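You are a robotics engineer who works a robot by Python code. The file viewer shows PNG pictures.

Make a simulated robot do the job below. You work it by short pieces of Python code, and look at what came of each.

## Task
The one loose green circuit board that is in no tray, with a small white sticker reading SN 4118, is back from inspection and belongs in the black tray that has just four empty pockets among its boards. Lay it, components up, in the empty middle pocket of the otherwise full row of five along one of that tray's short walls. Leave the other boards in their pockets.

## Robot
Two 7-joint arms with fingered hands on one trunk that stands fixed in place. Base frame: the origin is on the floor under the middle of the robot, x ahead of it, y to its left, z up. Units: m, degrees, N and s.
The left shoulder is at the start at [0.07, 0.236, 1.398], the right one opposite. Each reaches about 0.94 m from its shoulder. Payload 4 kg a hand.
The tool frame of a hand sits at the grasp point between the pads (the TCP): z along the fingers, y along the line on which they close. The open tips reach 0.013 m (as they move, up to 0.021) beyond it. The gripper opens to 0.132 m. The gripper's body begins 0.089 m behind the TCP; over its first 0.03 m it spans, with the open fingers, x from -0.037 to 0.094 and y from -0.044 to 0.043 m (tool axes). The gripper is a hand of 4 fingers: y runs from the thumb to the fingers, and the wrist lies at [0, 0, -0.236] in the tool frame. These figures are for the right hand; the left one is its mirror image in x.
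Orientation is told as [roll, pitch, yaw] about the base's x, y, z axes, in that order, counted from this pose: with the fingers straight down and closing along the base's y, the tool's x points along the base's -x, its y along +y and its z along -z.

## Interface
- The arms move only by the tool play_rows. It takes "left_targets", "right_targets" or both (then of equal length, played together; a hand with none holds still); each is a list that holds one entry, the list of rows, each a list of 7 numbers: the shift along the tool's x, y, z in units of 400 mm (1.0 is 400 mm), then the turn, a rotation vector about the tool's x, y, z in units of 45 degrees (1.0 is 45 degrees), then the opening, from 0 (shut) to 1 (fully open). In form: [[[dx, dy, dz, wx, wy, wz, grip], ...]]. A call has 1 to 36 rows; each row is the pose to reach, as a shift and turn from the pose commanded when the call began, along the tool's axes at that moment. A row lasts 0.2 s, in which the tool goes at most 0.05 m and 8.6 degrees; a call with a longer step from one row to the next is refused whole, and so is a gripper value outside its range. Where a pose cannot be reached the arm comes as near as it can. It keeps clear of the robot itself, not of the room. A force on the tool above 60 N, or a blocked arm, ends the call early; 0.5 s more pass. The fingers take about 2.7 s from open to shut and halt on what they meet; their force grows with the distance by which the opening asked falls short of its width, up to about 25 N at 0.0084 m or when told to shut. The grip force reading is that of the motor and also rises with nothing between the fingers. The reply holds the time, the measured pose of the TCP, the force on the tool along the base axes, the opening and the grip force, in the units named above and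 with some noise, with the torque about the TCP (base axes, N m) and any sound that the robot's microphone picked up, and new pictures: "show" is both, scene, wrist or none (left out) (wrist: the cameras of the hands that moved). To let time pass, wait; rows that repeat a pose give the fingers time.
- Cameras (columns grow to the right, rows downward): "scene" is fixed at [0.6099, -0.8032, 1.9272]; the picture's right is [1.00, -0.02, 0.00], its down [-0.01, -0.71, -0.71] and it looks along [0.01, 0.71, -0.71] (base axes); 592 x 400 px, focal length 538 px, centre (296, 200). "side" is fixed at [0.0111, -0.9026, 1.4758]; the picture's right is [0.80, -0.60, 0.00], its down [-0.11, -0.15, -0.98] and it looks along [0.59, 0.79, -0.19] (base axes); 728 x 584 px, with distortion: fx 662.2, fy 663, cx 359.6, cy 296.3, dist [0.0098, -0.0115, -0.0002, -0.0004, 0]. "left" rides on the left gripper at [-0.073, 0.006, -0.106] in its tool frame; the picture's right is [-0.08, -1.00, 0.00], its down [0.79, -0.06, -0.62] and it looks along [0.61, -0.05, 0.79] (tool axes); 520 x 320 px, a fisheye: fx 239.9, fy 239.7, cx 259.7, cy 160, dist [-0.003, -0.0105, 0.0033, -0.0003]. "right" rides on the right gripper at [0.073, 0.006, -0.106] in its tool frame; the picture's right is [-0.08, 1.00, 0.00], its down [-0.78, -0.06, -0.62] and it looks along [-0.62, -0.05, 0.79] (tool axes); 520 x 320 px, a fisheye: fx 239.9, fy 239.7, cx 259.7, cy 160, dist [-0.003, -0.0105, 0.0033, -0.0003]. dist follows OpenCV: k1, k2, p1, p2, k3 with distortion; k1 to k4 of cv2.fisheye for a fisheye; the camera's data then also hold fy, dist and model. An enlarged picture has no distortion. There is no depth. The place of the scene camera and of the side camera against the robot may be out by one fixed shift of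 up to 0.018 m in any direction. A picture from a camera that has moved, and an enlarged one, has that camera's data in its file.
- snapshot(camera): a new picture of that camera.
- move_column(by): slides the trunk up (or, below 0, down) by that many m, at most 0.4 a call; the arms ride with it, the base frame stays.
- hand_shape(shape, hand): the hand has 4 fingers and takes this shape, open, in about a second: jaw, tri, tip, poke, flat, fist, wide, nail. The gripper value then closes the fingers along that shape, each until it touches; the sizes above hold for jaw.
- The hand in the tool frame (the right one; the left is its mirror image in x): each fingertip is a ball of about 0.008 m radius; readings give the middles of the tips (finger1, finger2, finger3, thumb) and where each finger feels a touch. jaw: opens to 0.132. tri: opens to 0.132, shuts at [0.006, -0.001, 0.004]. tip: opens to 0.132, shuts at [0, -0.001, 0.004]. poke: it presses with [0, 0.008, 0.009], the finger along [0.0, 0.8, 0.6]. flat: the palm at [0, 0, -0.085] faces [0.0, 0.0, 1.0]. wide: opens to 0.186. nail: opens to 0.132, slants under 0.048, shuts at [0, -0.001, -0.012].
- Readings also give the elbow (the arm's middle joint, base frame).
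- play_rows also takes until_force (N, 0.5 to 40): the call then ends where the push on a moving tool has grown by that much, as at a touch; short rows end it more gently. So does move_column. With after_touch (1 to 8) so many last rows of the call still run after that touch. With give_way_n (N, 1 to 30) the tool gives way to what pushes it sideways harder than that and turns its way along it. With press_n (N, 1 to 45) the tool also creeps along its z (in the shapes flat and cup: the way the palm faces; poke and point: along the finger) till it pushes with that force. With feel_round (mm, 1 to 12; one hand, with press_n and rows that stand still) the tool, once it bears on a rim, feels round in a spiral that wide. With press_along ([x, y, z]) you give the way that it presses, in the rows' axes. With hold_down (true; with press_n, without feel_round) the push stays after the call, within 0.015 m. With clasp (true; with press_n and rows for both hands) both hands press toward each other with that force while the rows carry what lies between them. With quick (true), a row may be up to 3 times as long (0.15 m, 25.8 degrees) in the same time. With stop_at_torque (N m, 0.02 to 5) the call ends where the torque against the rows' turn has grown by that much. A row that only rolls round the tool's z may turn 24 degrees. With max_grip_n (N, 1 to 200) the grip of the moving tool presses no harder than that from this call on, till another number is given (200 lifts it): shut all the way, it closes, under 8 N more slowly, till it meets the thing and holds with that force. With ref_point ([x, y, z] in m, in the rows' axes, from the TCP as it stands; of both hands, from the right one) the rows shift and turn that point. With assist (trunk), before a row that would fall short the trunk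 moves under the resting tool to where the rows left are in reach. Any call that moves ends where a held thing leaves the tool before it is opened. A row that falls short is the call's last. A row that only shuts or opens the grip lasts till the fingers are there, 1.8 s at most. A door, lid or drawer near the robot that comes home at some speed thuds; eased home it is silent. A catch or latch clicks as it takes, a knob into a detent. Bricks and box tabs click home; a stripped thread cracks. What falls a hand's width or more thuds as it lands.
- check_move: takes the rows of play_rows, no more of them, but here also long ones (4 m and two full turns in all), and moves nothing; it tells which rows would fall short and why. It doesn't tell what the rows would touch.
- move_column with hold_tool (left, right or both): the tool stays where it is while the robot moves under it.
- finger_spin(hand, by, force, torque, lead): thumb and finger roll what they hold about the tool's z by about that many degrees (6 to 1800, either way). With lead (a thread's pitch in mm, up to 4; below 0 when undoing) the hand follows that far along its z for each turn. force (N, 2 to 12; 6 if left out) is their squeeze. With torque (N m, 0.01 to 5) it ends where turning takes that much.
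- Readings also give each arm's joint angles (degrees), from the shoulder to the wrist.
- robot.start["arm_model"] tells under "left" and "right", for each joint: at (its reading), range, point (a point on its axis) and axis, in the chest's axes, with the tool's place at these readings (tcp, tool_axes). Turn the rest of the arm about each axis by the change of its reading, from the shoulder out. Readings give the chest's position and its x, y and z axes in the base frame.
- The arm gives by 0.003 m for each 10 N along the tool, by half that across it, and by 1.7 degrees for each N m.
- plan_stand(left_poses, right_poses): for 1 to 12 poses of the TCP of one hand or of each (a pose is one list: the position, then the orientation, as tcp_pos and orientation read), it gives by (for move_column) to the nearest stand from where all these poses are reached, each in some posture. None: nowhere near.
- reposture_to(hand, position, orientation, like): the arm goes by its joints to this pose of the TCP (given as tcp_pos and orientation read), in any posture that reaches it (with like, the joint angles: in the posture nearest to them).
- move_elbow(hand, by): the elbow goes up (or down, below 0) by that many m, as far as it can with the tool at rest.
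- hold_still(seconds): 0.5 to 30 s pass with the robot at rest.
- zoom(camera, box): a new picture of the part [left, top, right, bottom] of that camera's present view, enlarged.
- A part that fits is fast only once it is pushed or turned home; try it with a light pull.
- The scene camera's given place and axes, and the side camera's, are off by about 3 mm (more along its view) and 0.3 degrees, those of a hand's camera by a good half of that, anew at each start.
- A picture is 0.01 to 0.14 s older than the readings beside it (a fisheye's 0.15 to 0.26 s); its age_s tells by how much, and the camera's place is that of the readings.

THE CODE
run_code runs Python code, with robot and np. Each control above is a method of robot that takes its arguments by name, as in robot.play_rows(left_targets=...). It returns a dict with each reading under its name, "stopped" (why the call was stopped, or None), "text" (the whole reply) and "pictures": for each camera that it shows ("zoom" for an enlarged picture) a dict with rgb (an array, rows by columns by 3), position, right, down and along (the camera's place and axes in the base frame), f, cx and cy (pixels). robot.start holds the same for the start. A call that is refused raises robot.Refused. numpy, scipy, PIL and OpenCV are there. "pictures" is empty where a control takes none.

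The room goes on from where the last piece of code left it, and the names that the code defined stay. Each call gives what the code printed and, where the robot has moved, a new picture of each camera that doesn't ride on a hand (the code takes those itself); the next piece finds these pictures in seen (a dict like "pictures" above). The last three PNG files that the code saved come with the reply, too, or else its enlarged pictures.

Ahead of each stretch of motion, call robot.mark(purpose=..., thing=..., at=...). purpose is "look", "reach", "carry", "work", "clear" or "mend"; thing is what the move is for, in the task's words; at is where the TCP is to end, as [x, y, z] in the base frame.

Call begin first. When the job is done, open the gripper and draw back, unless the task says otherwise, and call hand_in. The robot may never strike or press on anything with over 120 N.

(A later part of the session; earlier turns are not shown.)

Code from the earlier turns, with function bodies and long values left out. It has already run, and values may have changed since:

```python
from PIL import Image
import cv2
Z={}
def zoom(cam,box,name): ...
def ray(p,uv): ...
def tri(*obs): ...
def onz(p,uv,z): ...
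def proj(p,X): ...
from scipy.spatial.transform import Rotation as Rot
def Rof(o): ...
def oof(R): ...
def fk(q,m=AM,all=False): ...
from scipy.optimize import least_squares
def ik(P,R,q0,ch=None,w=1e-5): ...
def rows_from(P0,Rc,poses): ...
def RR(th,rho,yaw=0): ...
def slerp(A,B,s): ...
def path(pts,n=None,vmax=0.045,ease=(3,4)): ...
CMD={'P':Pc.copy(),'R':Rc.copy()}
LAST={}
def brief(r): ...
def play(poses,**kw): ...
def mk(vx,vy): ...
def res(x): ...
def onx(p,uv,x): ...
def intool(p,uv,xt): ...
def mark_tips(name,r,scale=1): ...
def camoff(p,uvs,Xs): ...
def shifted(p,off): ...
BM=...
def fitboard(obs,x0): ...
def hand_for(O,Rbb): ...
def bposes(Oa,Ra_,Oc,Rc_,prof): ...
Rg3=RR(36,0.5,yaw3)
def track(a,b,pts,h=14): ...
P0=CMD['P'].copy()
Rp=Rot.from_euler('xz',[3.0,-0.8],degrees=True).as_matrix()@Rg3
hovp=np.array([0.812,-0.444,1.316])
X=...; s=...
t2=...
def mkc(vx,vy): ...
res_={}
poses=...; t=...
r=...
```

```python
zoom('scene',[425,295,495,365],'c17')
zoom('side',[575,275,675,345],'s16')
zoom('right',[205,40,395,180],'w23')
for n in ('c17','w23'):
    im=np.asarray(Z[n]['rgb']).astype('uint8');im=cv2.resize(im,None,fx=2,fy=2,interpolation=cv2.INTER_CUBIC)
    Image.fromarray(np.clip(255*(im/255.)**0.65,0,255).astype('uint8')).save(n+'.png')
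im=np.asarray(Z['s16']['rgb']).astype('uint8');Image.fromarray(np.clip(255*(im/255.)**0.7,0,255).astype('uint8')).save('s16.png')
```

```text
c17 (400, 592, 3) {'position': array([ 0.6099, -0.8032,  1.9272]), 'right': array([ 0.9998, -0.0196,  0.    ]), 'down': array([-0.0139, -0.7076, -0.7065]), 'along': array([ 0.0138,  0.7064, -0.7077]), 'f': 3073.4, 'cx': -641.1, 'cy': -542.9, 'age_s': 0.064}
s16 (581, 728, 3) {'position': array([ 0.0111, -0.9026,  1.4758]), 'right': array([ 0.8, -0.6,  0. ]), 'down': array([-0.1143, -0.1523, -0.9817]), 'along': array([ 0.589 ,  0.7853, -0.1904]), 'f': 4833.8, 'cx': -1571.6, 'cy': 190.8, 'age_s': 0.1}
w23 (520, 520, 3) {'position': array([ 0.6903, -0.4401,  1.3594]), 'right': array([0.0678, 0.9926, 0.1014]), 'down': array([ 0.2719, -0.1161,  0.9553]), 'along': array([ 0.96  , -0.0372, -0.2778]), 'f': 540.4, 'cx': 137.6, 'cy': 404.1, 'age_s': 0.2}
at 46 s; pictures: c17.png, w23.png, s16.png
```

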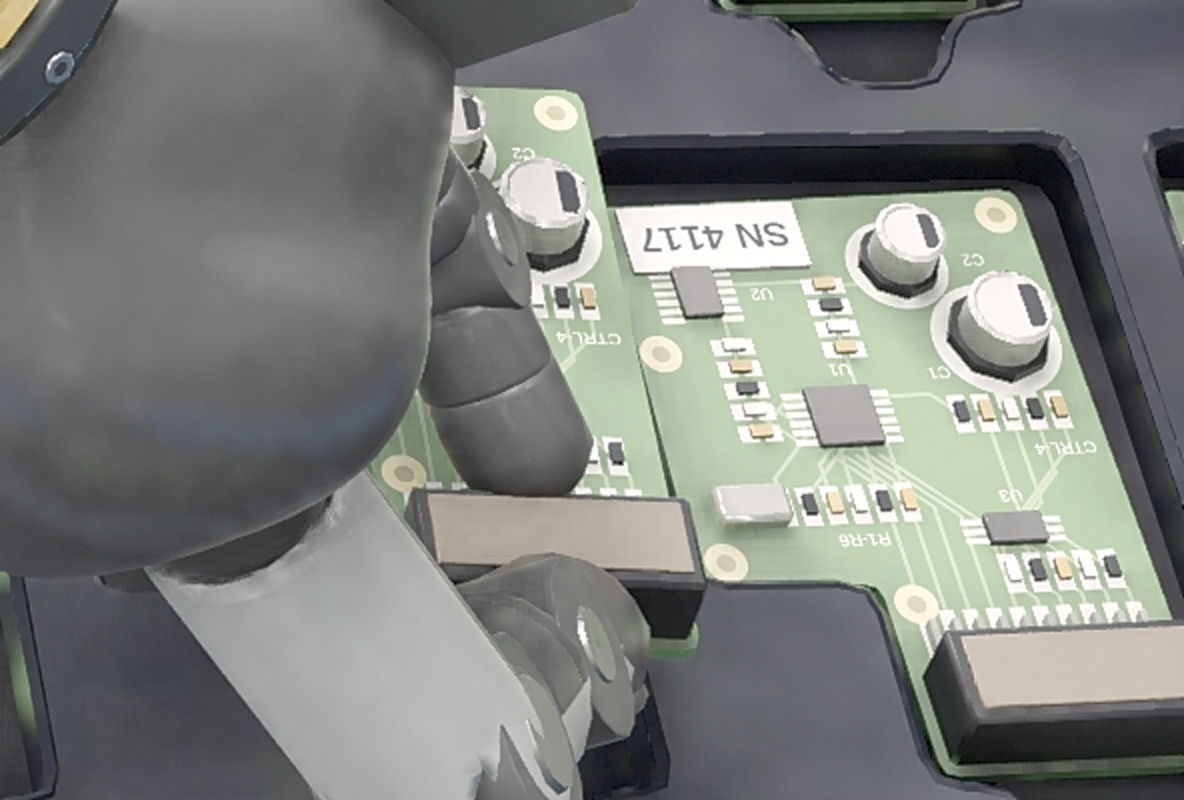

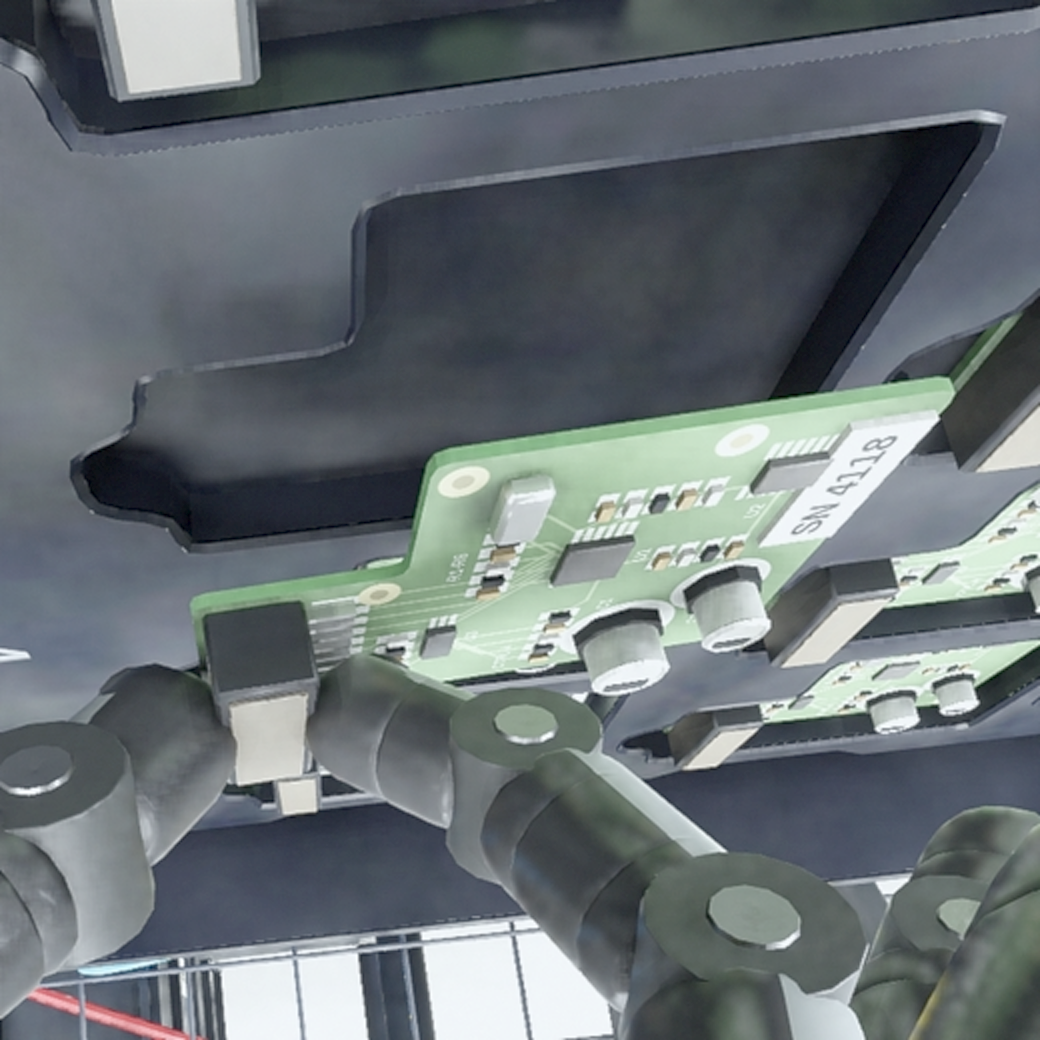

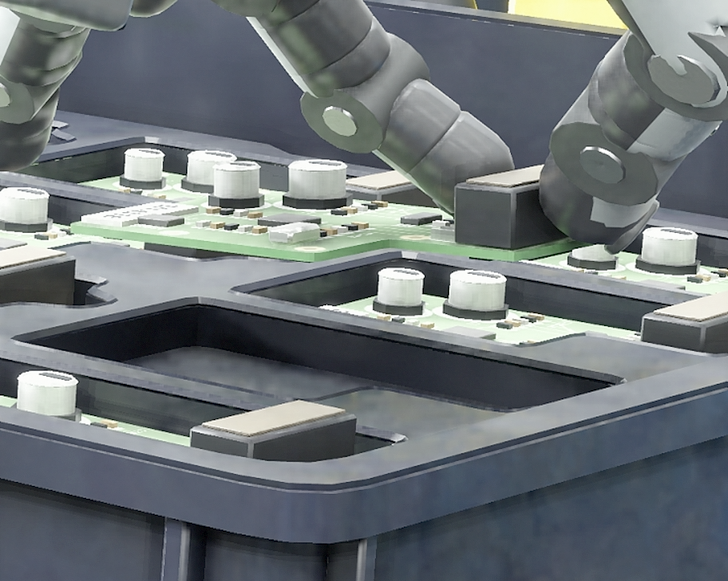

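```python
def h2(uv): return (uv[0]/2,uv[1]/2)
held=[('c17',n,h2(uv)) for n,uv in dict(hTR=(555,112),cap1=(545,193),hC=(403,472),conTL=(425,492),conTR=(682,505),conBR=(694,573),conBL=(437,562)).items()]+\
 [('s16',n,uv) for n,uv in dict(cap1=(317,165),cap2=(236,167),conTL=(468,180),conBL=(513,186),hBL=(311,249)).items()]+\
 [('w23',n,h2(uv)) for n,uv in dict(hBL=(463,481),hL=(742,440),hC=(379,593),cap1=(630,678),cap2=(736,636),conBL=(229,702),conTL=(303,696),conTR=(304,779),conBR=(237,784)).items()]
nR=[('c17',n,h2(uv)) for n,uv in dict(hTR=(995,215),hL=(660,354),hBL=(725,562),hC=(915,604),cap1=(1010,305),cap2=(909,231),conTL=(957,636),conBL=(983,707)).items()]+\
 [('s16',n,uv) for n,uv in dict(cap1=(478,277),cap2=(401,274),conTL=(653,311),conBL=(699,321)).items()]
nL=[('d',n,uv) for n,uv in dict(cap1=(95,128),cap2=(62,98),conTR=(144,253),conTL=(46,254),conBR=(148,281),hTR=(104,91)).items()]+\
 [('s16',n,uv) for n,uv in dict(cap1=(48,379),conTL=(202,424),conTR=(298,401),conBR=(345,410),conBL=(249,436)).items()]+[('w23','conBR',h2((121,97))),('w23','conTR',h2((241,80)))]
pk=[('d',n,uv) for n,uv in dict(TL=(160,56),TR=(354,52),BR=(417,308),tabBL=(280,310),inner=(261,234),LB=(190,233)).items()]+\
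 [('w23',n,h2(uv)) for n,uv in dict(TL=(1006,113),LB=(357,197),inner=(348,342),tabBL=(135,378),BR=(186,553)).items()]+[('s16',n,uv) for n,uv in dict(TL=(8,338),TR=(199,296),BR=(628,380)).items()]
def PK(x):
    cx,cy,cz,yaw,w,l,a,b=x;Rr=Rot.from_euler('z',yaw,degrees=True).as_matrix()
    pts=dict(TL=(-w,l),TR=(w,l),BR=(w,-l),tabBL=(-w+a,-l),inner=(-w+a,-l+b),LB=(-w,-l+b))
    return {k:np.array([cx,cy,cz])+Rr@np.array([*v,0]) for k,v in pts.items()}
def camof(k,x):
    if k[0] in 'cd': return Z[k]
    if k[0]=='s': return shifted(Z[k],x[21:24])
    q=shifted(Z[k],x[24:27]);Rr=Rot.from_rotvec(np.radians(x[27:30])).as_matrix()
    for a in ('right','down','along'): q[a]=Rr@q[a]
    return q
def res(x):
    out=[]
    def add(k,X,uv):
        o,d=ray(camof(k,x),uv);v=X-o;out.extend((v-d*(v@d))*1000)
    Rr=Rot.from_euler('xyz',x[3:6],degrees=True).as_matrix()
    for k,n,uv in held: add(k,x[:3]+Rr@BM[n]*x[30],uv)
    for lst,p in ((nR,x[7:10]),(nL,x[10:13])):
        Rr=Rot.from_euler('z',p[2],degrees=True).as_matrix()
        for k,n,uv in lst: add(k,np.array([p[0],p[1],x[6]])+Rr@BM[n]*x[30],uv)
    Pp=PK(x[13:21])
    for k,n,uv in pk: add(k,Pp[n],uv)
    out.extend(x[21:24]*1000*0.4/5);out.extend(x[24:27]*1000*0.4/10);out.extend(x[27:30]*0.4/0.5)
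    return np.array(out)
x0=np.r_[0.82,-0.445,1.30,3,0,-2,1.269,0.889,-0.449,1,0.748,-0.449,0,0.811,-0.417,1.2755,-0.5,0.031,0.044,0.021,0.026,np.zeros(9),1]
s=least_squares(res,x0,x_scale='jac',loss='soft_l1',f_scale=0.5);xb=s.x
print('held',xb[:6]);print('seated z',xb[6],'R',xb[7:10],'L',xb[10:13]);print('pocket',xb[13:21]);print('side',xb[21:24],'wrist',xb[24:30],'scale',xb[30])
print(np.linalg.norm(res(xb)[:-9].reshape(-1,3),axis=1).round(1))
# board outline in its own frame, from the hand camera
Rr=Rot.from_euler('xyz',xb[3:6],degrees=True).as_matrix()
def onboard(k,uv,zb=0):
    o,d=ray(camof(k,xb),uv);o=Rr.T@(o-xb[:3]);d=Rr.T@d;return (o+d*(zb-o[2])/d[2])*1000
for n,k,uv in [('farL','w23',h2((957,389))),('LB','w23',h2((427,463))),('inner','w23',h2((404,570))),('tabBL','w23',h2((190,606))),('farR','c17',h2((581,89))),('nearR','c17',h2((700,647)))]: print(n,onboard(k,uv))
print('notch tip',onz(camof('w23',xb),h2((71,472)),xb[15]),onz(Z['d'],(358,346),xb[15]))
```

```text
held [ 0.8222 -0.4522  1.3042 -4.3814 -1.137  -3.8088]
seated z 1.2699749702284633 R [ 0.8912 -0.4499  1.9242] L [ 0.7474 -0.45   -0.2334]
pocket [ 0.8104 -0.4177  1.2765 -0.5141  0.0311  0.0439  0.0209  0.025 ]
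side [ 0.0016 -0.0012  0.0006] wrist [ 0.0045 -0.0059  0.0014 -0.1157  0.0856 -0.1457] scale 0.9941861135746884
[0.4 0.3 0.3 0.6 0.1 0.3 0.3 0.6 0.4 0.6 0.7 0.3 0.3 0.6 0.2 0.4 0.3 0.4
 0.5 0.8 0.2 0.7 0.6 0.1 0.2 0.5 0.2 0.4 0.  0.7 0.2 0.7 0.3 0.6 0.4 0.8
 0.6 0.5 0.8 0.5 0.2 0.1 0.2 0.4 0.8 0.2 0.2 0.9 0.3 0.7 0.6 0.8 0.4 0.7
 0.7 0.3 0.3 0.7 0.4 0.3]
farL [-36.2671  71.6256   0.    ]
LB [-37.8701  17.7407   0.    ]
inner [-17.8568  17.6963   0.    ]
tabBL [-17.5515  -6.7983   0.    ]
farR [17.0637 71.7851  0.    ]
nearR [16.1518 -6.5298  0.    ]
notch tip [ 0.8168 -0.4732  1.2765] [ 0.8208 -0.4737  1.2765]
at 46 s; pictures: none, as the robot has not moved
```

```python
r=LAST['r'];Pm=np.array(r['right_tcp_pos'])
offR=xb[24:27]+(Pm-CMD['P'])*(-1)*0   # fixed-camera frame minus robot frame
Oh=xb[:3]-offR+(CMD['P']-Pm)          # board origin, in the commanded frame
Rh_b=Rot.from_euler('xyz',xb[3:6],degrees=True).as_matrix()
R_bh=Rh_b.T@CMD['R'];P_bh=Rh_b.T@(CMD['P']-Oh)
toC=Oh-xb[:3]
seat=np.array([0.8207,-0.4492,1.2700])
Rt=Rot.from_euler('xyz',[0,0,-0.5],degrees=True).as_matrix()
Ot=seat+[0,0,0.012]+toC
poses=bposes(Oh,Rh_b,Ot,Rt,[(0.15,0.08,0.12),(0.4,0.24,0.35),(0.68,0.45,0.62),(0.89,0.66,0.84),(1,0.84,0.97),(1,0.95,1),(1,1,1)])
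Pe,Re=hand_for(seat+toC,Rt)
for n,t in zip(('idle low','finger','idle up','thumb'),r['right_fingertips']): print(n,Pe+Re@np.array(t)-toC)
print('camera box',Pe+Re@np.array([0.085,0,-0.098])-toC,oof(Re))
t=robot.check_move(right_targets=[rows_from(CMD['P'],CMD['R'],poses+[(Pe,Re,0)])])['text'];print(t)
if 'every row' in t:
    robot.mark(purpose="carry",thing="loose green circuit board SN 4118, to the empty middle pocket",at=[float(v) for v in Pe])
    r=play(poses)
    zoom('scene',[425,300,495,370],'c18');zoom('side',[575,280,675,350],'s17');zoom('right',[205,60,395,190],'w24')
    for n in ('c18','w24'):
        im=np.asarray(Z[n]['rgb']).astype('uint8');im=cv2.resize(im,None,fx=2,fy=2,interpolation=cv2.INTER_CUBIC)
        Image.fromarray(np.clip(255*(im/255.)**0.65,0,255).astype('uint8')).save(n+'.png')
    im=np.asarray(Z['s17']['rgb']).astype('uint8');Image.fromarray(np.clip(255*(im/255.)**0.7,0,255).astype('uint8')).save('s17.png')
```

```text
idle low [ 0.7885 -0.3571  1.2852]
finger [ 0.8163 -0.4342  1.2796]
idle up [ 0.8266 -0.3587  1.3101]
thumb [ 0.8153 -0.4592  1.2792]
camera box [ 0.6881 -0.4571  1.314 ] [  9.6864 -34.7794  -2.5063]
every row is in reach
right fingertips at the last pose, as now bent (base frame): [[0.786, -0.353, 1.284], [0.814, -0.43, 1.279], [0.824, -0.354, 1.31], [0.813, -0.456, 1.278]]
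t 47.9
stopped None
right_tcp_pos [0.8106, -0.442, 1.2951]
right_orientation [9.8, -34.6, -2.4]
right_wrist_force [0.9, -0.5, -1.1]
right_wrist_torque [0.01, 0.03, 0.02]
right_gripper_width 0.0073
right_grip_force 3.2
right_fingertips [[0.0226, 0.0896, -0.0032], [0.0003, 0.0111, 0.0061], [-0.0229, 0.0894, -0.0019], [0.0004, -0.0136, 0.0023]]
right_joint angles [115.3, 37.0, -122.0, 42.5, -54.4, 29.0, 17.1]
chest position [0.0042, -0.0021, 1.3983]
  > right_touch: [-, [-0.0002, 0.0047, 0.0048], -, [0.0001, -0.0072, 0.004]]
  > right_elbow: [0.3414, -0.4228, 1.5107]
  > right joints allow a turn about the tool's z of: [190.0, -210.0]
c18 (400, 592, 3) {'position': array([ 0.6099, -0.8032,  1.9272]), 'right': array([ 0.9998, -0.0196,  0.    ]), 'down': array([-0.0139, -0.7076, -0.7065]), 'along': array([ 0.0138,  0.7064, -0.7077]), 'f': 3073.4, 'cx': -641.1, 'cy': -571.4, 'age_s': 0.061}
s17 (581, 728, 3) {'position': array([ 0.0111, -0.9026,  1.4758]), 'right': array([ 0.8, -0.6,  0. ]), 'down': array([-0.1143, -0.1523, -0.9817]), 'along': array([ 0.589 ,  0.7853, -0.1904]), 'f': 4833.8, 'cx': -1571.6, 'cy': 154.1, 'age_s': 0.097}
w24 (520, 520, 3) {'position': array([ 0.6901, -0.4488,  1.3405]), 'right': array([0.0103, 0.9832, 0.1827]), 'down': array([ 0.2995, -0.1774,  0.9375]), 'along': array([ 0.9541,  0.045 , -0.2963]), 'f': 559.1, 'cx': 138.1, 'cy': 361.4, 'age_s': 0.197}
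at 48 s; pictures: scene, side, c18.png, w24.png, s17.png
```

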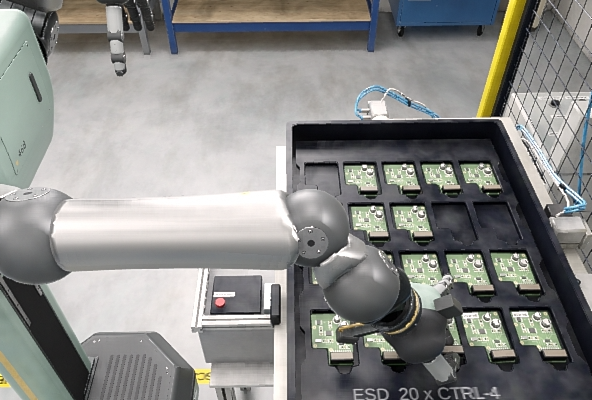

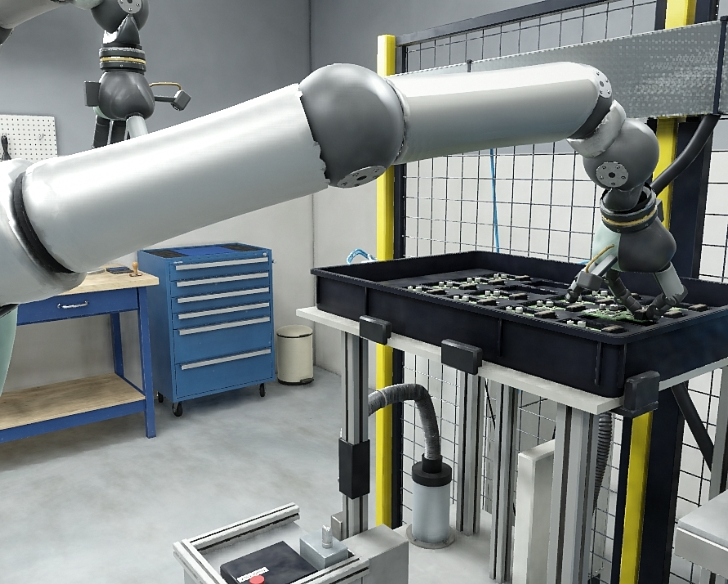

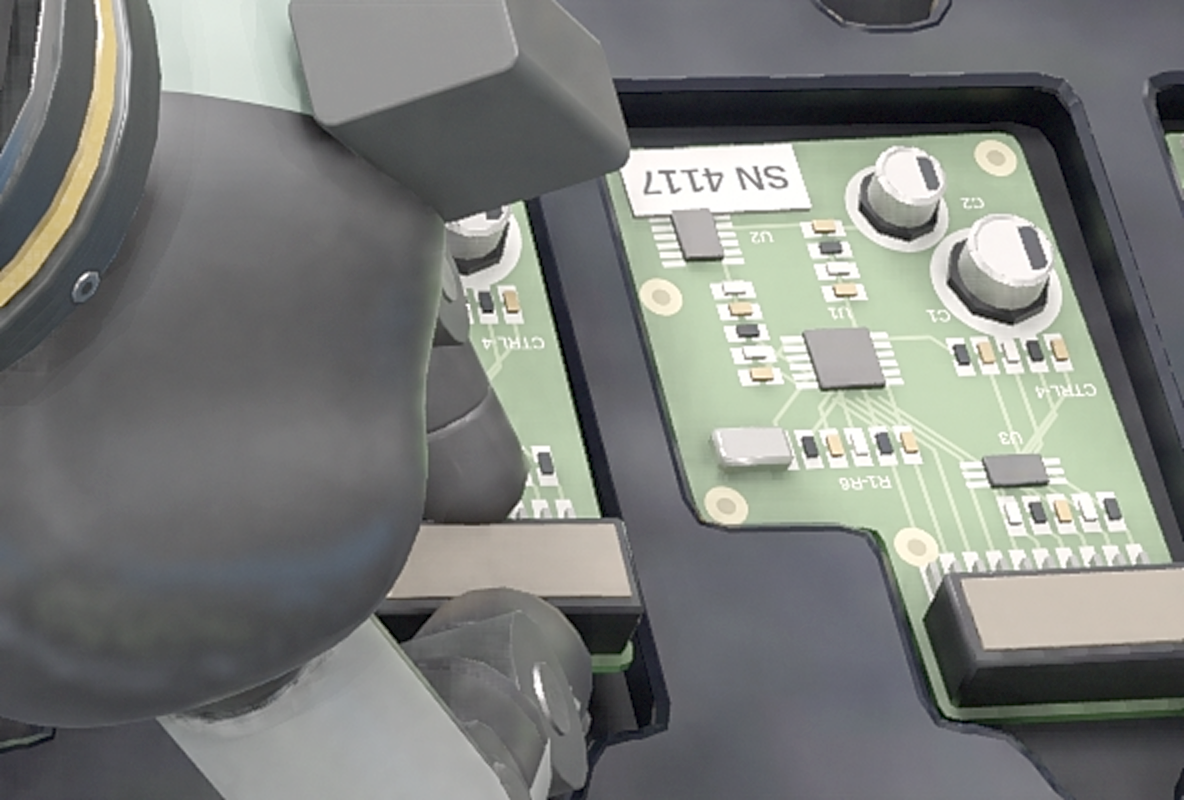

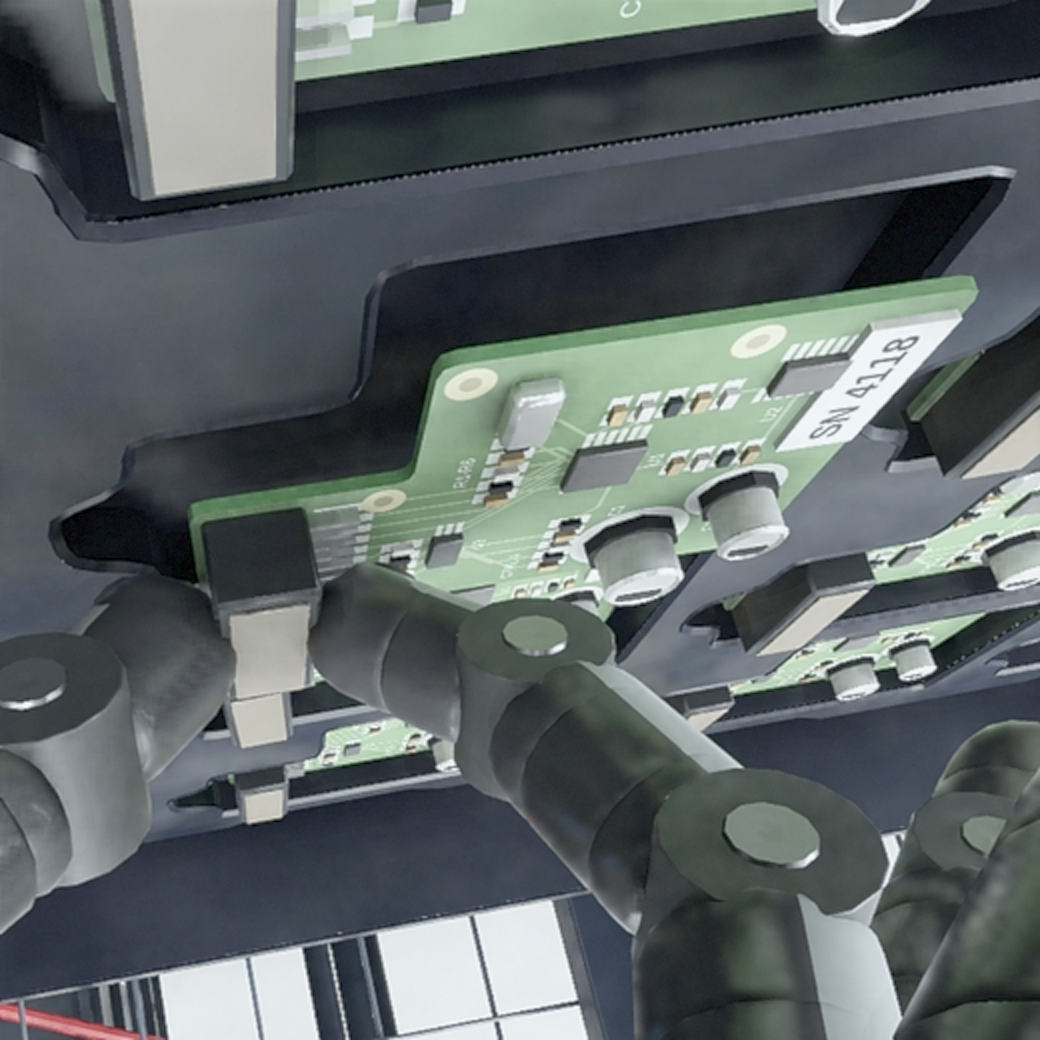

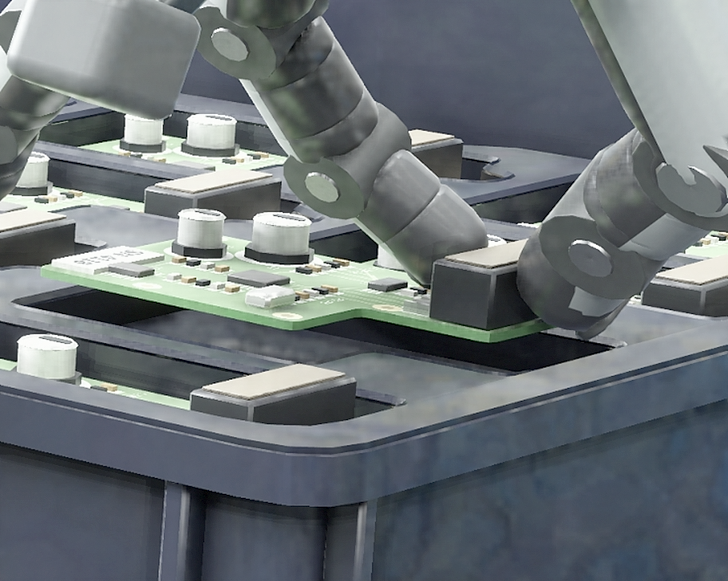

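```python
held2=[('c18',n,h2(uv)) for n,uv in dict(conTR=(613,526),conBR=(631,595)).items()]+\
 [('s17',n,uv) for n,uv in dict(cap1=(283,219),cap2=(201,215),conTL=(445,256),conBL=(489,265),hBL=(288,317),hC=(389,309),hL=(148,286)).items()]+\
 [('w24',n,h2(uv)) for n,uv in dict(hBL=(470,384),hL=(759,341),hC=(384,500),cap1=(643,587),cap2=(753,543),conBL=(230,613),conTL=(307,605),conTR=(307,689),conBR=(237,695)).items()]
pk2=[('w24',n,h2(uv)) for n,uv in dict(TL=(1019,167),LB=(376,266),inner=(350,398),tabBL=(127,443)).items()]
nL2=[('w24','conBR',h2((153,198))),('w24','conTR',h2((276,181)))]
Pp=PK(xb[13:21])
def res2(y):
    x=xb.copy();x[24:27]=y[6:9];out=[]
    def add(k,X,uv):
        o,d=ray(camof(k,x),uv);v=X-o;out.extend((v-d*(v@d))*1000)
    Rr=Rot.from_euler('xyz',y[3:6],degrees=True).as_matrix()
    for k,n,uv in held2: add(k,y[:3]+Rr@BM[n]*xb[30],uv)
    for k,n,uv in pk2: add(k,Pp[n],uv)
    Rr=Rot.from_euler('z',xb[12],degrees=True).as_matrix()
    for k,n,uv in nL2: add(k,np.array([xb[10],xb[11],xb[6]])+Rr@BM[n]*xb[30],uv)
    return np.array(out)
s=least_squares(res2,np.r_[seat+[0,0,0.012],0,0,-0.5,xb[24:27]],x_scale='jac',loss='soft_l1',f_scale=0.5);y=s.x
print(y,np.linalg.norm(res2(y).reshape(-1,3),axis=1).round(1))
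Rr=Rot.from_euler('xyz',y[3:6],degrees=True).as_matrix();Rk_=Rot.from_euler('z',xb[16],degrees=True).as_matrix()
OUT=dict(TL=(-37.3,71.7),TR=(16.8,71.7),BR=(16.8,-6.8),tabBL=(-17.5,-6.8),inner=(-17.5,17.7),LB=(-37.5,17.7))
for n,p in OUT.items(): print(n,(Rk_.T@(y[:3]+Rr@np.array([*p,-1.6])/1000-Pp[n])*1000).round(1))
```

```text
[ 0.8205 -0.4496  1.2832  0.1216  0.1744 -0.5207  0.005  -0.007   0.0019] [0.7 0.6 0.8 0.6 0.1 0.3 0.7 0.8 0.4 0.6 1.2 0.3 0.3 0.7 0.3 0.6 0.8 0.2
 1.4 1.2 1.4 0.6 0.5 0.4]
TL [ 4.1 -4.   5.4]
TR [-3.9 -4.   5.3]
BR [-3.9  5.3  5.1]
tabBL [3.  5.3 5.2]
inner [3.  4.8 5.2]
LB [3.9 4.8 5.3]
at 48 s; pictures: none, as the robot has not moved
```

```python
P0=CMD['P'].copy();Rk=CMD['R'].copy()
ds=(0.002,0.005,0.0075,0.0095,0.011,0.012,0.013,0.0138)
r=play([(P0+[0.0002,0.0003,-d],Rk,0.0) for d in ds],until_force=2);CMD['R']=Rk
print(P0)
def views(tag):
    zoom('scene',[425,300,495,370],'c'+tag);zoom('side',[575,280,675,350],'s'+tag);zoom('right',[205,60,395,190],'w'+tag)
    for n in ('c'+tag,'w'+tag):
        im=np.asarray(Z[n]['rgb']).astype('uint8');im=cv2.resize(im,None,fx=2,fy=2,interpolation=cv2.INTER_CUBIC)
        Image.fromarray(np.clip(255*(im/255.)**0.65,0,255).astype('uint8')).save(n+'.png')
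    im=np.asarray(Z['s'+tag]['rgb']).astype('uint8');Image.fromarray(np.clip(255*(im/255.)**0.7,0,255).astype('uint8')).save('s'+tag+'.png')
views('30')
```

```text
t 50.2
stopped stopped in row 8 (right hand): the force on the tool changed by as much as was asked; the commanded pose now lies on the row's line, as far along as the tool got
right_tcp_pos [0.8115, -0.4414, 1.2828]
right_orientation [9.8, -34.6, -2.6]
right_wrist_force [0.7, 0.4, 0.5]
right_wrist_torque [-0.02, 0.0, 0.01]
right_gripper_width 0.0074
right_grip_force 3.3
right_fingertips [[0.0226, 0.0896, -0.0032], [0.0003, 0.0111, 0.0061], [-0.0227, 0.0939, -0.0047], [0.0004, -0.0136, 0.0023]]
right_joint angles [114.2, 37.8, -121.2, 43.5, -53.6, 27.8, 17.3]
chest position [0.0042, -0.0019, 1.3983]
  > right_touch: [-, [0.0001, 0.0047, 0.0048], -, [0.0001, -0.0108, 0.006]]
  > right_elbow: [0.3422, -0.4269, 1.5024]
  > right joints allow a turn about the tool's z of: [190.0, -210.0]
  > stopped in row 8 (right hand): the force on the tool changed by as much as was asked; the commanded pose now lies on the row's line, as far along as the tool got
[ 0.8105 -0.4424  1.2942]
c30 (400, 592, 3) {'position': array([ 0.6099, -0.8032,  1.9272]), 'right': array([ 0.9998, -0.0196,  0.    ]), 'down': array([-0.0139, -0.7076, -0.7065]), 'along': array([ 0.0138,  0.7064, -0.7077]), 'f': 3073.4, 'cx': -641.1, 'cy': -571.4, 'age_s': 0.045}
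s30 (581, 728, 3) {'position': array([ 0.0111, -0.9026,  1.4758]), 'right': array([ 0.8, -0.6,  0. ]), 'down': array([-0.1143, -0.1523, -0.9817]), 'along': array([ 0.589 ,  0.7853, -0.1904]), 'f': 4833.8, 'cx': -1571.6, 'cy': 154.1, 'age_s': 0.081}
w30 (520, 520, 3) {'position': array([ 0.6905, -0.4507,  1.3294]), 'right': array([0.0104, 0.9832, 0.1821]), 'down': array([ 0.2977, -0.177 ,  0.9381]), 'along': array([ 0.9546,  0.0445, -0.2945]), 'f': 559.1, 'cx': 138.1, 'cy': 361.4, 'age_s': 0.215}
at 50 s; pictures: scene, side, c30.png, w30.png, s30.png
```

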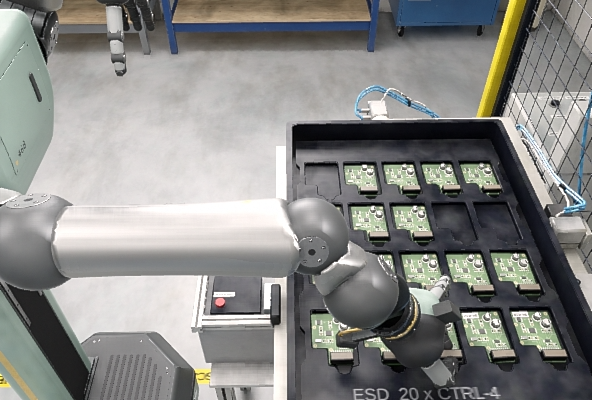

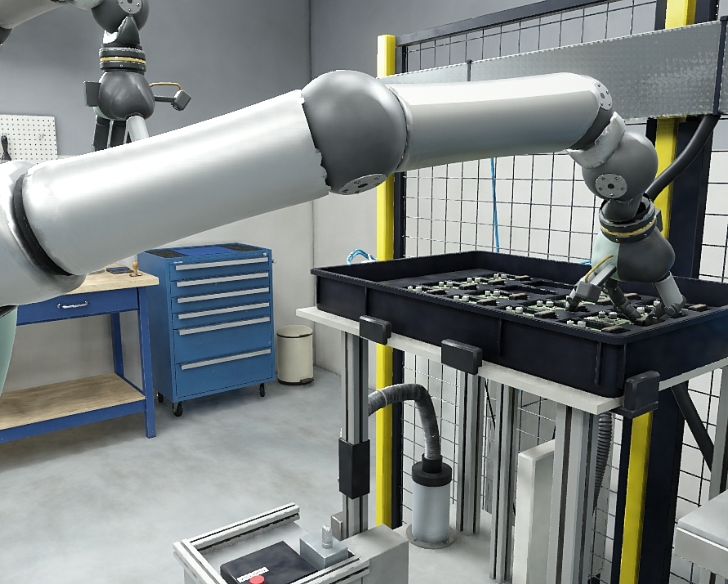

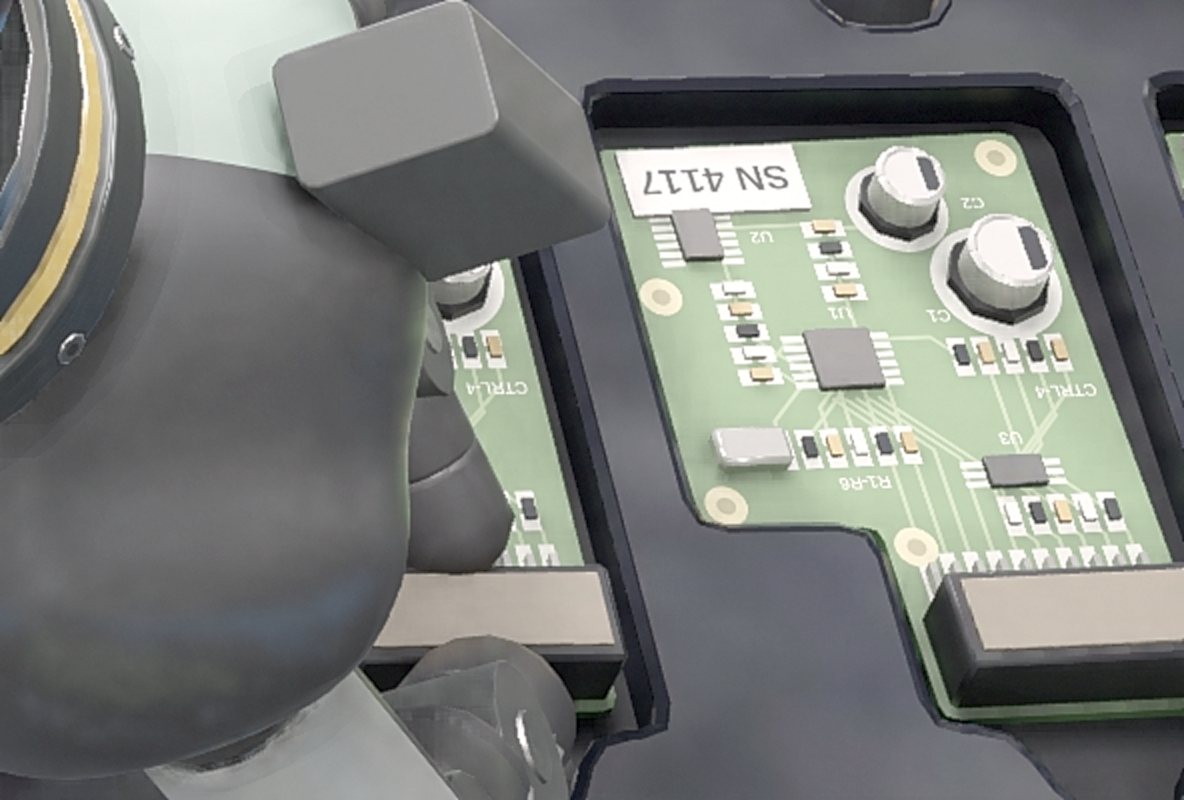

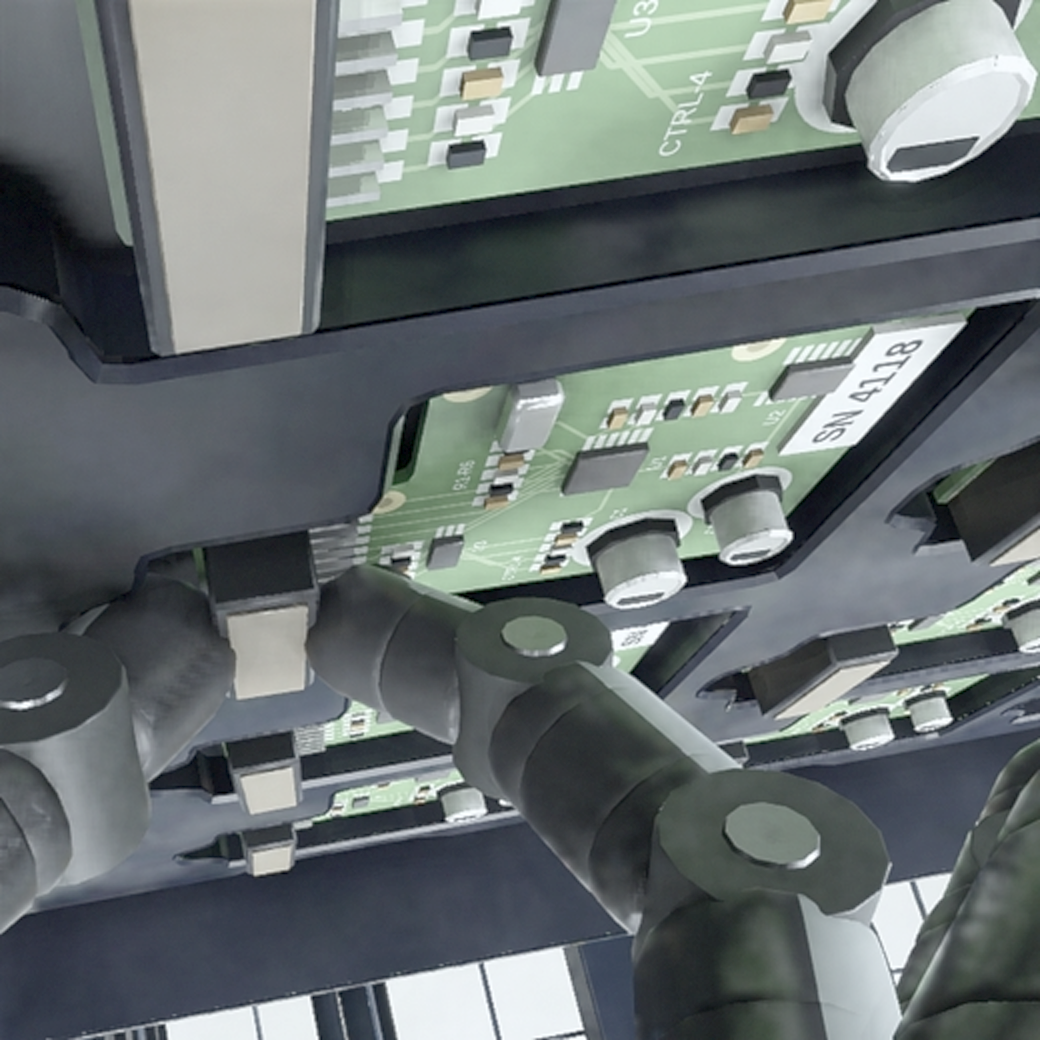

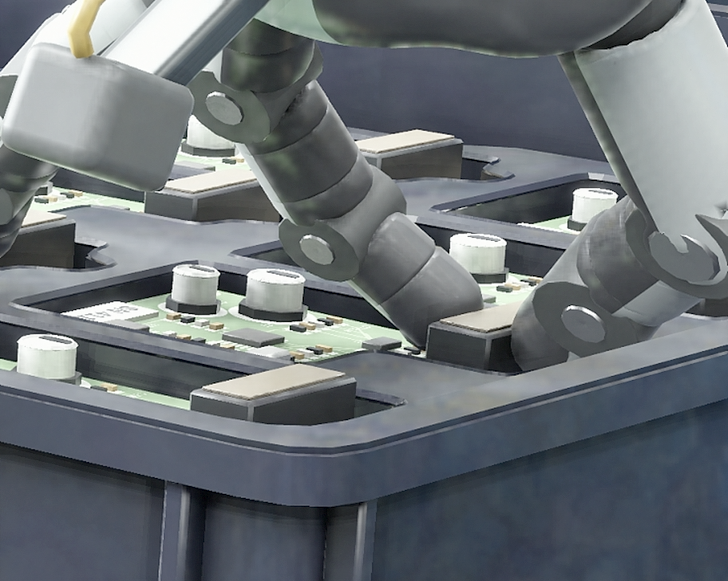

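```python
P0=CMD['P'].copy()
robot.mark(purpose="clear",thing="circuit board SN 4118 in its pocket",at=[0.72,-0.44,1.40])
r=play([(P0,Rk,0.11),(P0+[0,0.0012,0.0012],Rk,0.135),(P0+[0,0.0018,0.004],Rk,0.155),(P0+[0,0.0018,0.010],Rk,0.17),(P0+[-0.001,0.0018,0.019],Rk,0.18),(P0+[-0.003,0.0018,0.028],Rk,0.19)])
views('31')
```

```text
t 52.7
stopped None
right_tcp_pos [0.8069, -0.4398, 1.3102]
right_orientation [9.9, -34.7, -2.7]
right_wrist_force [0.7, 0.4, -0.5]
right_wrist_torque [0.02, 0.01, 0.02]
right_gripper_width 0.0245
right_grip_force 0.0
right_fingertips [[0.0225, 0.1024, -0.0112], [-0.0004, 0.0197, 0.0045], [-0.0235, 0.102, -0.0121], [-0.0003, -0.0233, 0.0033]]
right_joint angles [116.6, 36.4, -121.9, 41.8, -56.2, 29.5, 16.6]
chest position [0.004, -0.0017, 1.3983]
  > right_elbow: [0.3414, -0.4209, 1.5184]
  > right joints allow a turn about the tool's z of: [190.0, -210.0]
c31 (400, 592, 3) {'position': array([ 0.6099, -0.8032,  1.9272]), 'right': array([ 0.9998, -0.0196,  0.    ]), 'down': array([-0.0139, -0.7076, -0.7065]), 'along': array([ 0.0138,  0.7064, -0.7077]), 'f': 3073.4, 'cx': -641.1, 'cy': -571.4, 'age_s': 0.08}
s31 (581, 728, 3) {'position': array([ 0.0111, -0.9026,  1.4758]), 'right': array([ 0.8, -0.6,  0. ]), 'down': array([-0.1143, -0.1523, -0.9817]), 'along': array([ 0.589 ,  0.7853, -0.1904]), 'f': 4833.8, 'cx': -1571.6, 'cy': 154.1, 'age_s': 0.049}
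w31 (520, 520, 3) {'position': array([ 0.6886, -0.4474,  1.3557]), 'right': array([0.0099, 0.9827, 0.185 ]), 'down': array([ 0.2978, -0.1795,  0.9376]), 'along': array([ 0.9546,  0.0459, -0.2945]), 'f': 559.1, 'cx': 138.1, 'cy': 361.4, 'age_s': 0.216}
at 53 s; pictures: scene, side, c31.png, w31.png, s31.png
```

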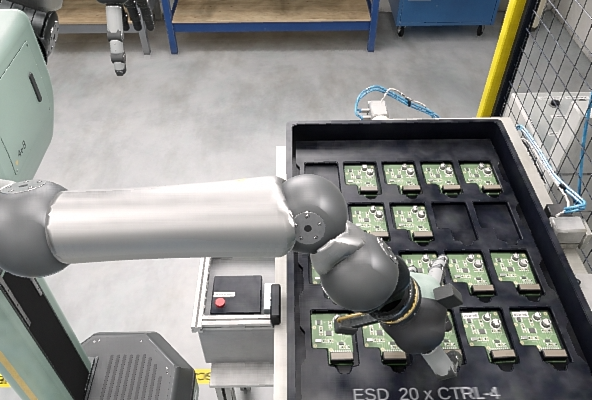

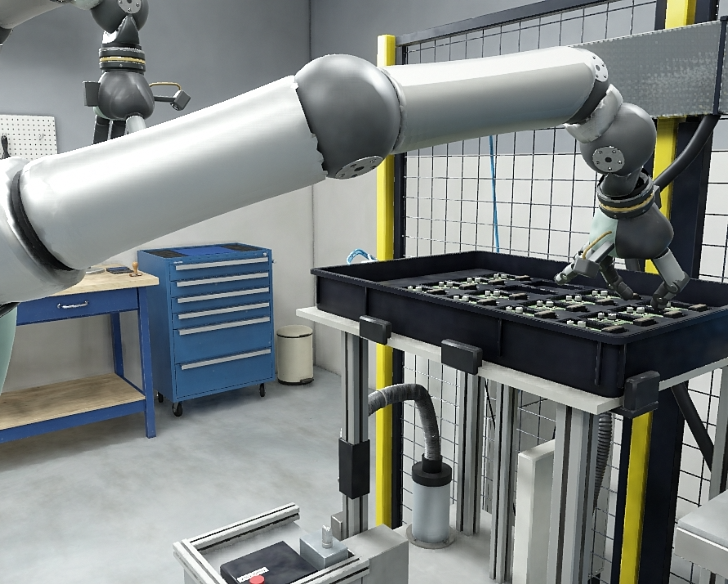

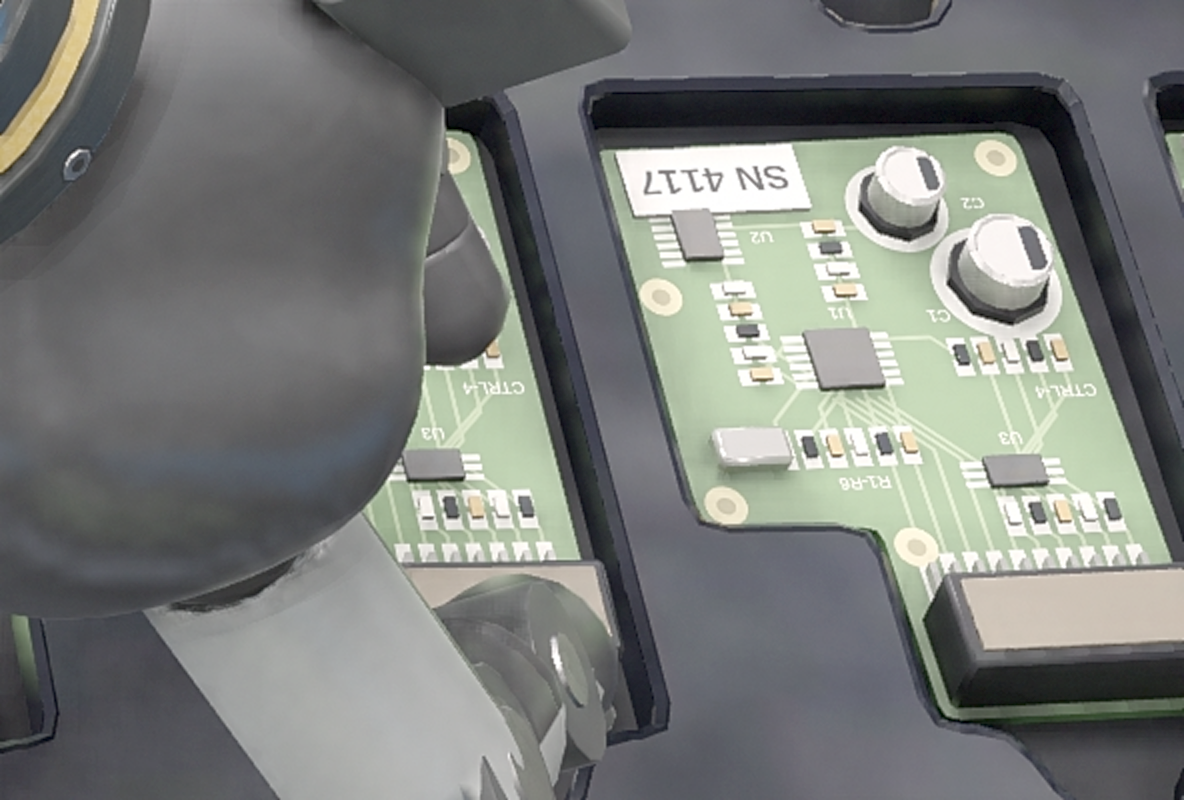

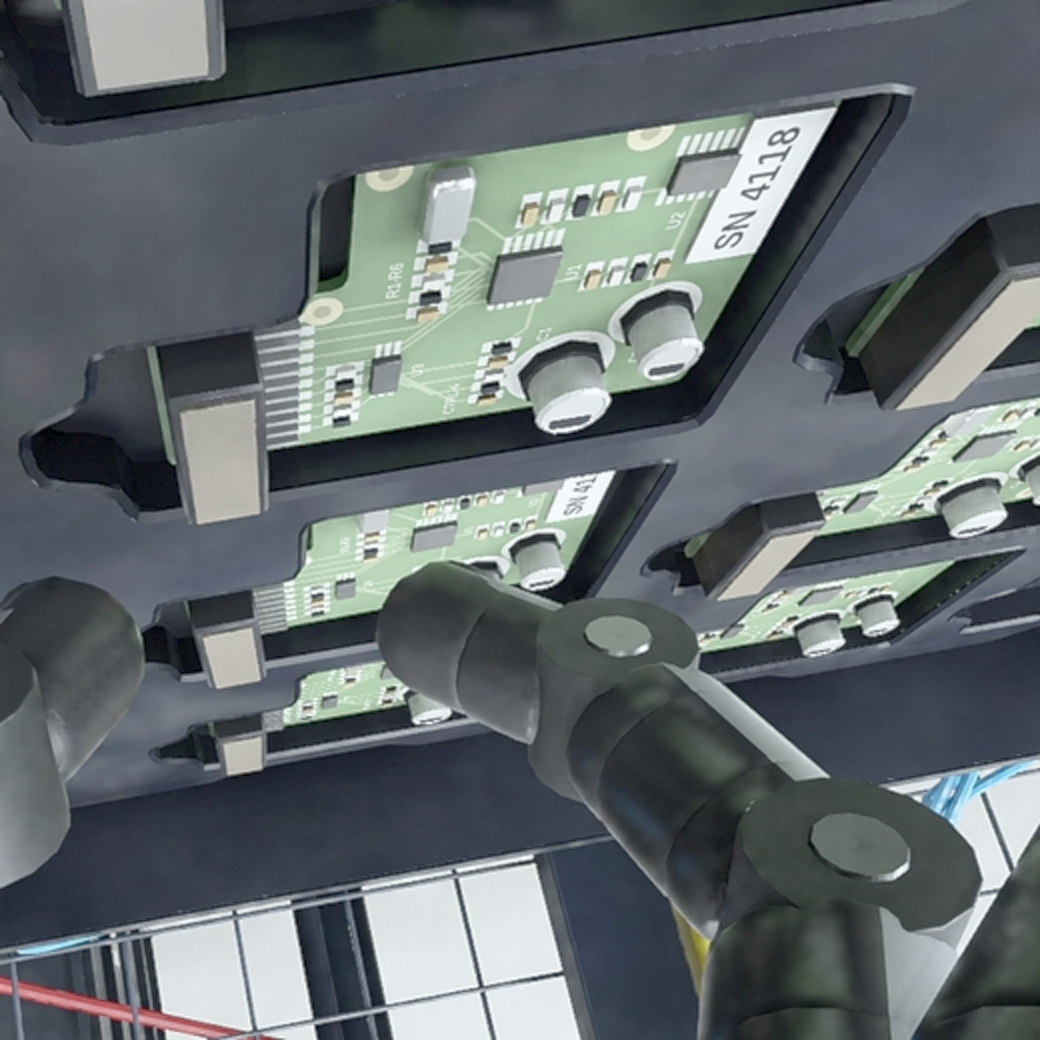

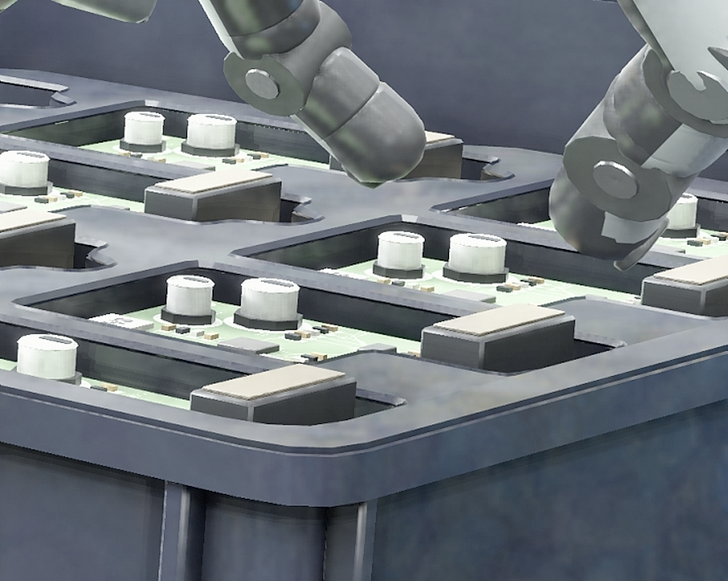

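```python
P0=CMD['P'].copy()
for end in ([0.55,-0.47,1.42],[0.58,-0.47,1.42],[0.62,-0.46,1.42]):
    X,s=path([P0,[0.775,-0.442,1.355],[0.68,-0.452,1.40],end],vmax=0.036,ease=(2,3))
    poses=[(x,Rk,float(0.19+0.81*np.clip((si-0.1)/0.9,0,1))) for x,si in zip(X,s)]
    t=robot.check_move(right_targets=[rows_from(CMD['P'],CMD['R'],poses)])['text'].split('\n')[0];print(end,len(poses),t)
    if 'every row' in t: break
if 'every row' in t:
    robot.mark(purpose="clear",thing="circuit board SN 4118 in its pocket",at=[float(v) for v in end])
    r=play(poses)
    zoom('scene',[385,295,495,385],'fin1');zoom('scene',[280,110,592,400],'fin2');zoom('side',[575,280,675,350],'fin3')
```

```text
[0.55, -0.47, 1.42] 11 every row is in reach
t 55.4
stopped None
right_tcp_pos [0.5495, -0.4695, 1.4183]
right_orientation [9.9, -34.7, -2.7]
right_wrist_force [-0.2, -0.2, -0.3]
right_wrist_torque [-0.01, 0.02, -0.02]
right_gripper_width 0.0702
right_grip_force 0.1
right_fingertips [[0.0229, 0.1026, -0.0123], [-0.0002, 0.0433, 0.0057], [-0.0235, 0.102, -0.0121], [-0.0002, -0.0432, 0.0047]]
right_joint angles [160.8, 71.5, -126.1, 95.2, -84.1, 18.2, 23.4]
chest position [0.0029, -0.0003, 1.3976]
  > right_elbow: [0.1317, -0.5553, 1.5233]
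  > right joints allow a turn about the tool's z of: [140.0, -190.0]
fin1 (400, 592, 3) {'position': array([ 0.6099, -0.8032,  1.9272]), 'right': array([ 0.9998, -0.0196,  0.    ]), 'down': array([-0.0139, -0.7076, -0.7065]), 'along': array([ 0.0138,  0.7064, -0.7077]), 'f': 2390.4, 'cx': -344.0, 'cy': -422.2, 'age_s': 0.044}
fin2 (400, 592, 3) {'position': array([ 0.6099, -0.8032,  1.9272]), 'right': array([ 0.9998, -0.0196,  0.    ]), 'down': array([-0.0139, -0.7076, -0.7065]), 'along': array([ 0.0138,  0.7064, -0.7077]), 'f': 741.9, 'cx': 183.7, 'cy': 124.1, 'age_s': 0.045}
fin3 (581, 728, 3) {'position': array([ 0.0111, -0.9026,  1.4758]), 'right': array([ 0.8, -0.6,  0. ]), 'down': array([-0.1143, -0.1523, -0.9817]), 'along': array([ 0.589 ,  0.7853, -0.1904]), 'f': 4833.8, 'cx': -1571.6, 'cy': 154.1, 'age_s': 0.08}
at 56 s; pictures: scene, side, fin1.png, fin2.png, fin3.png
```

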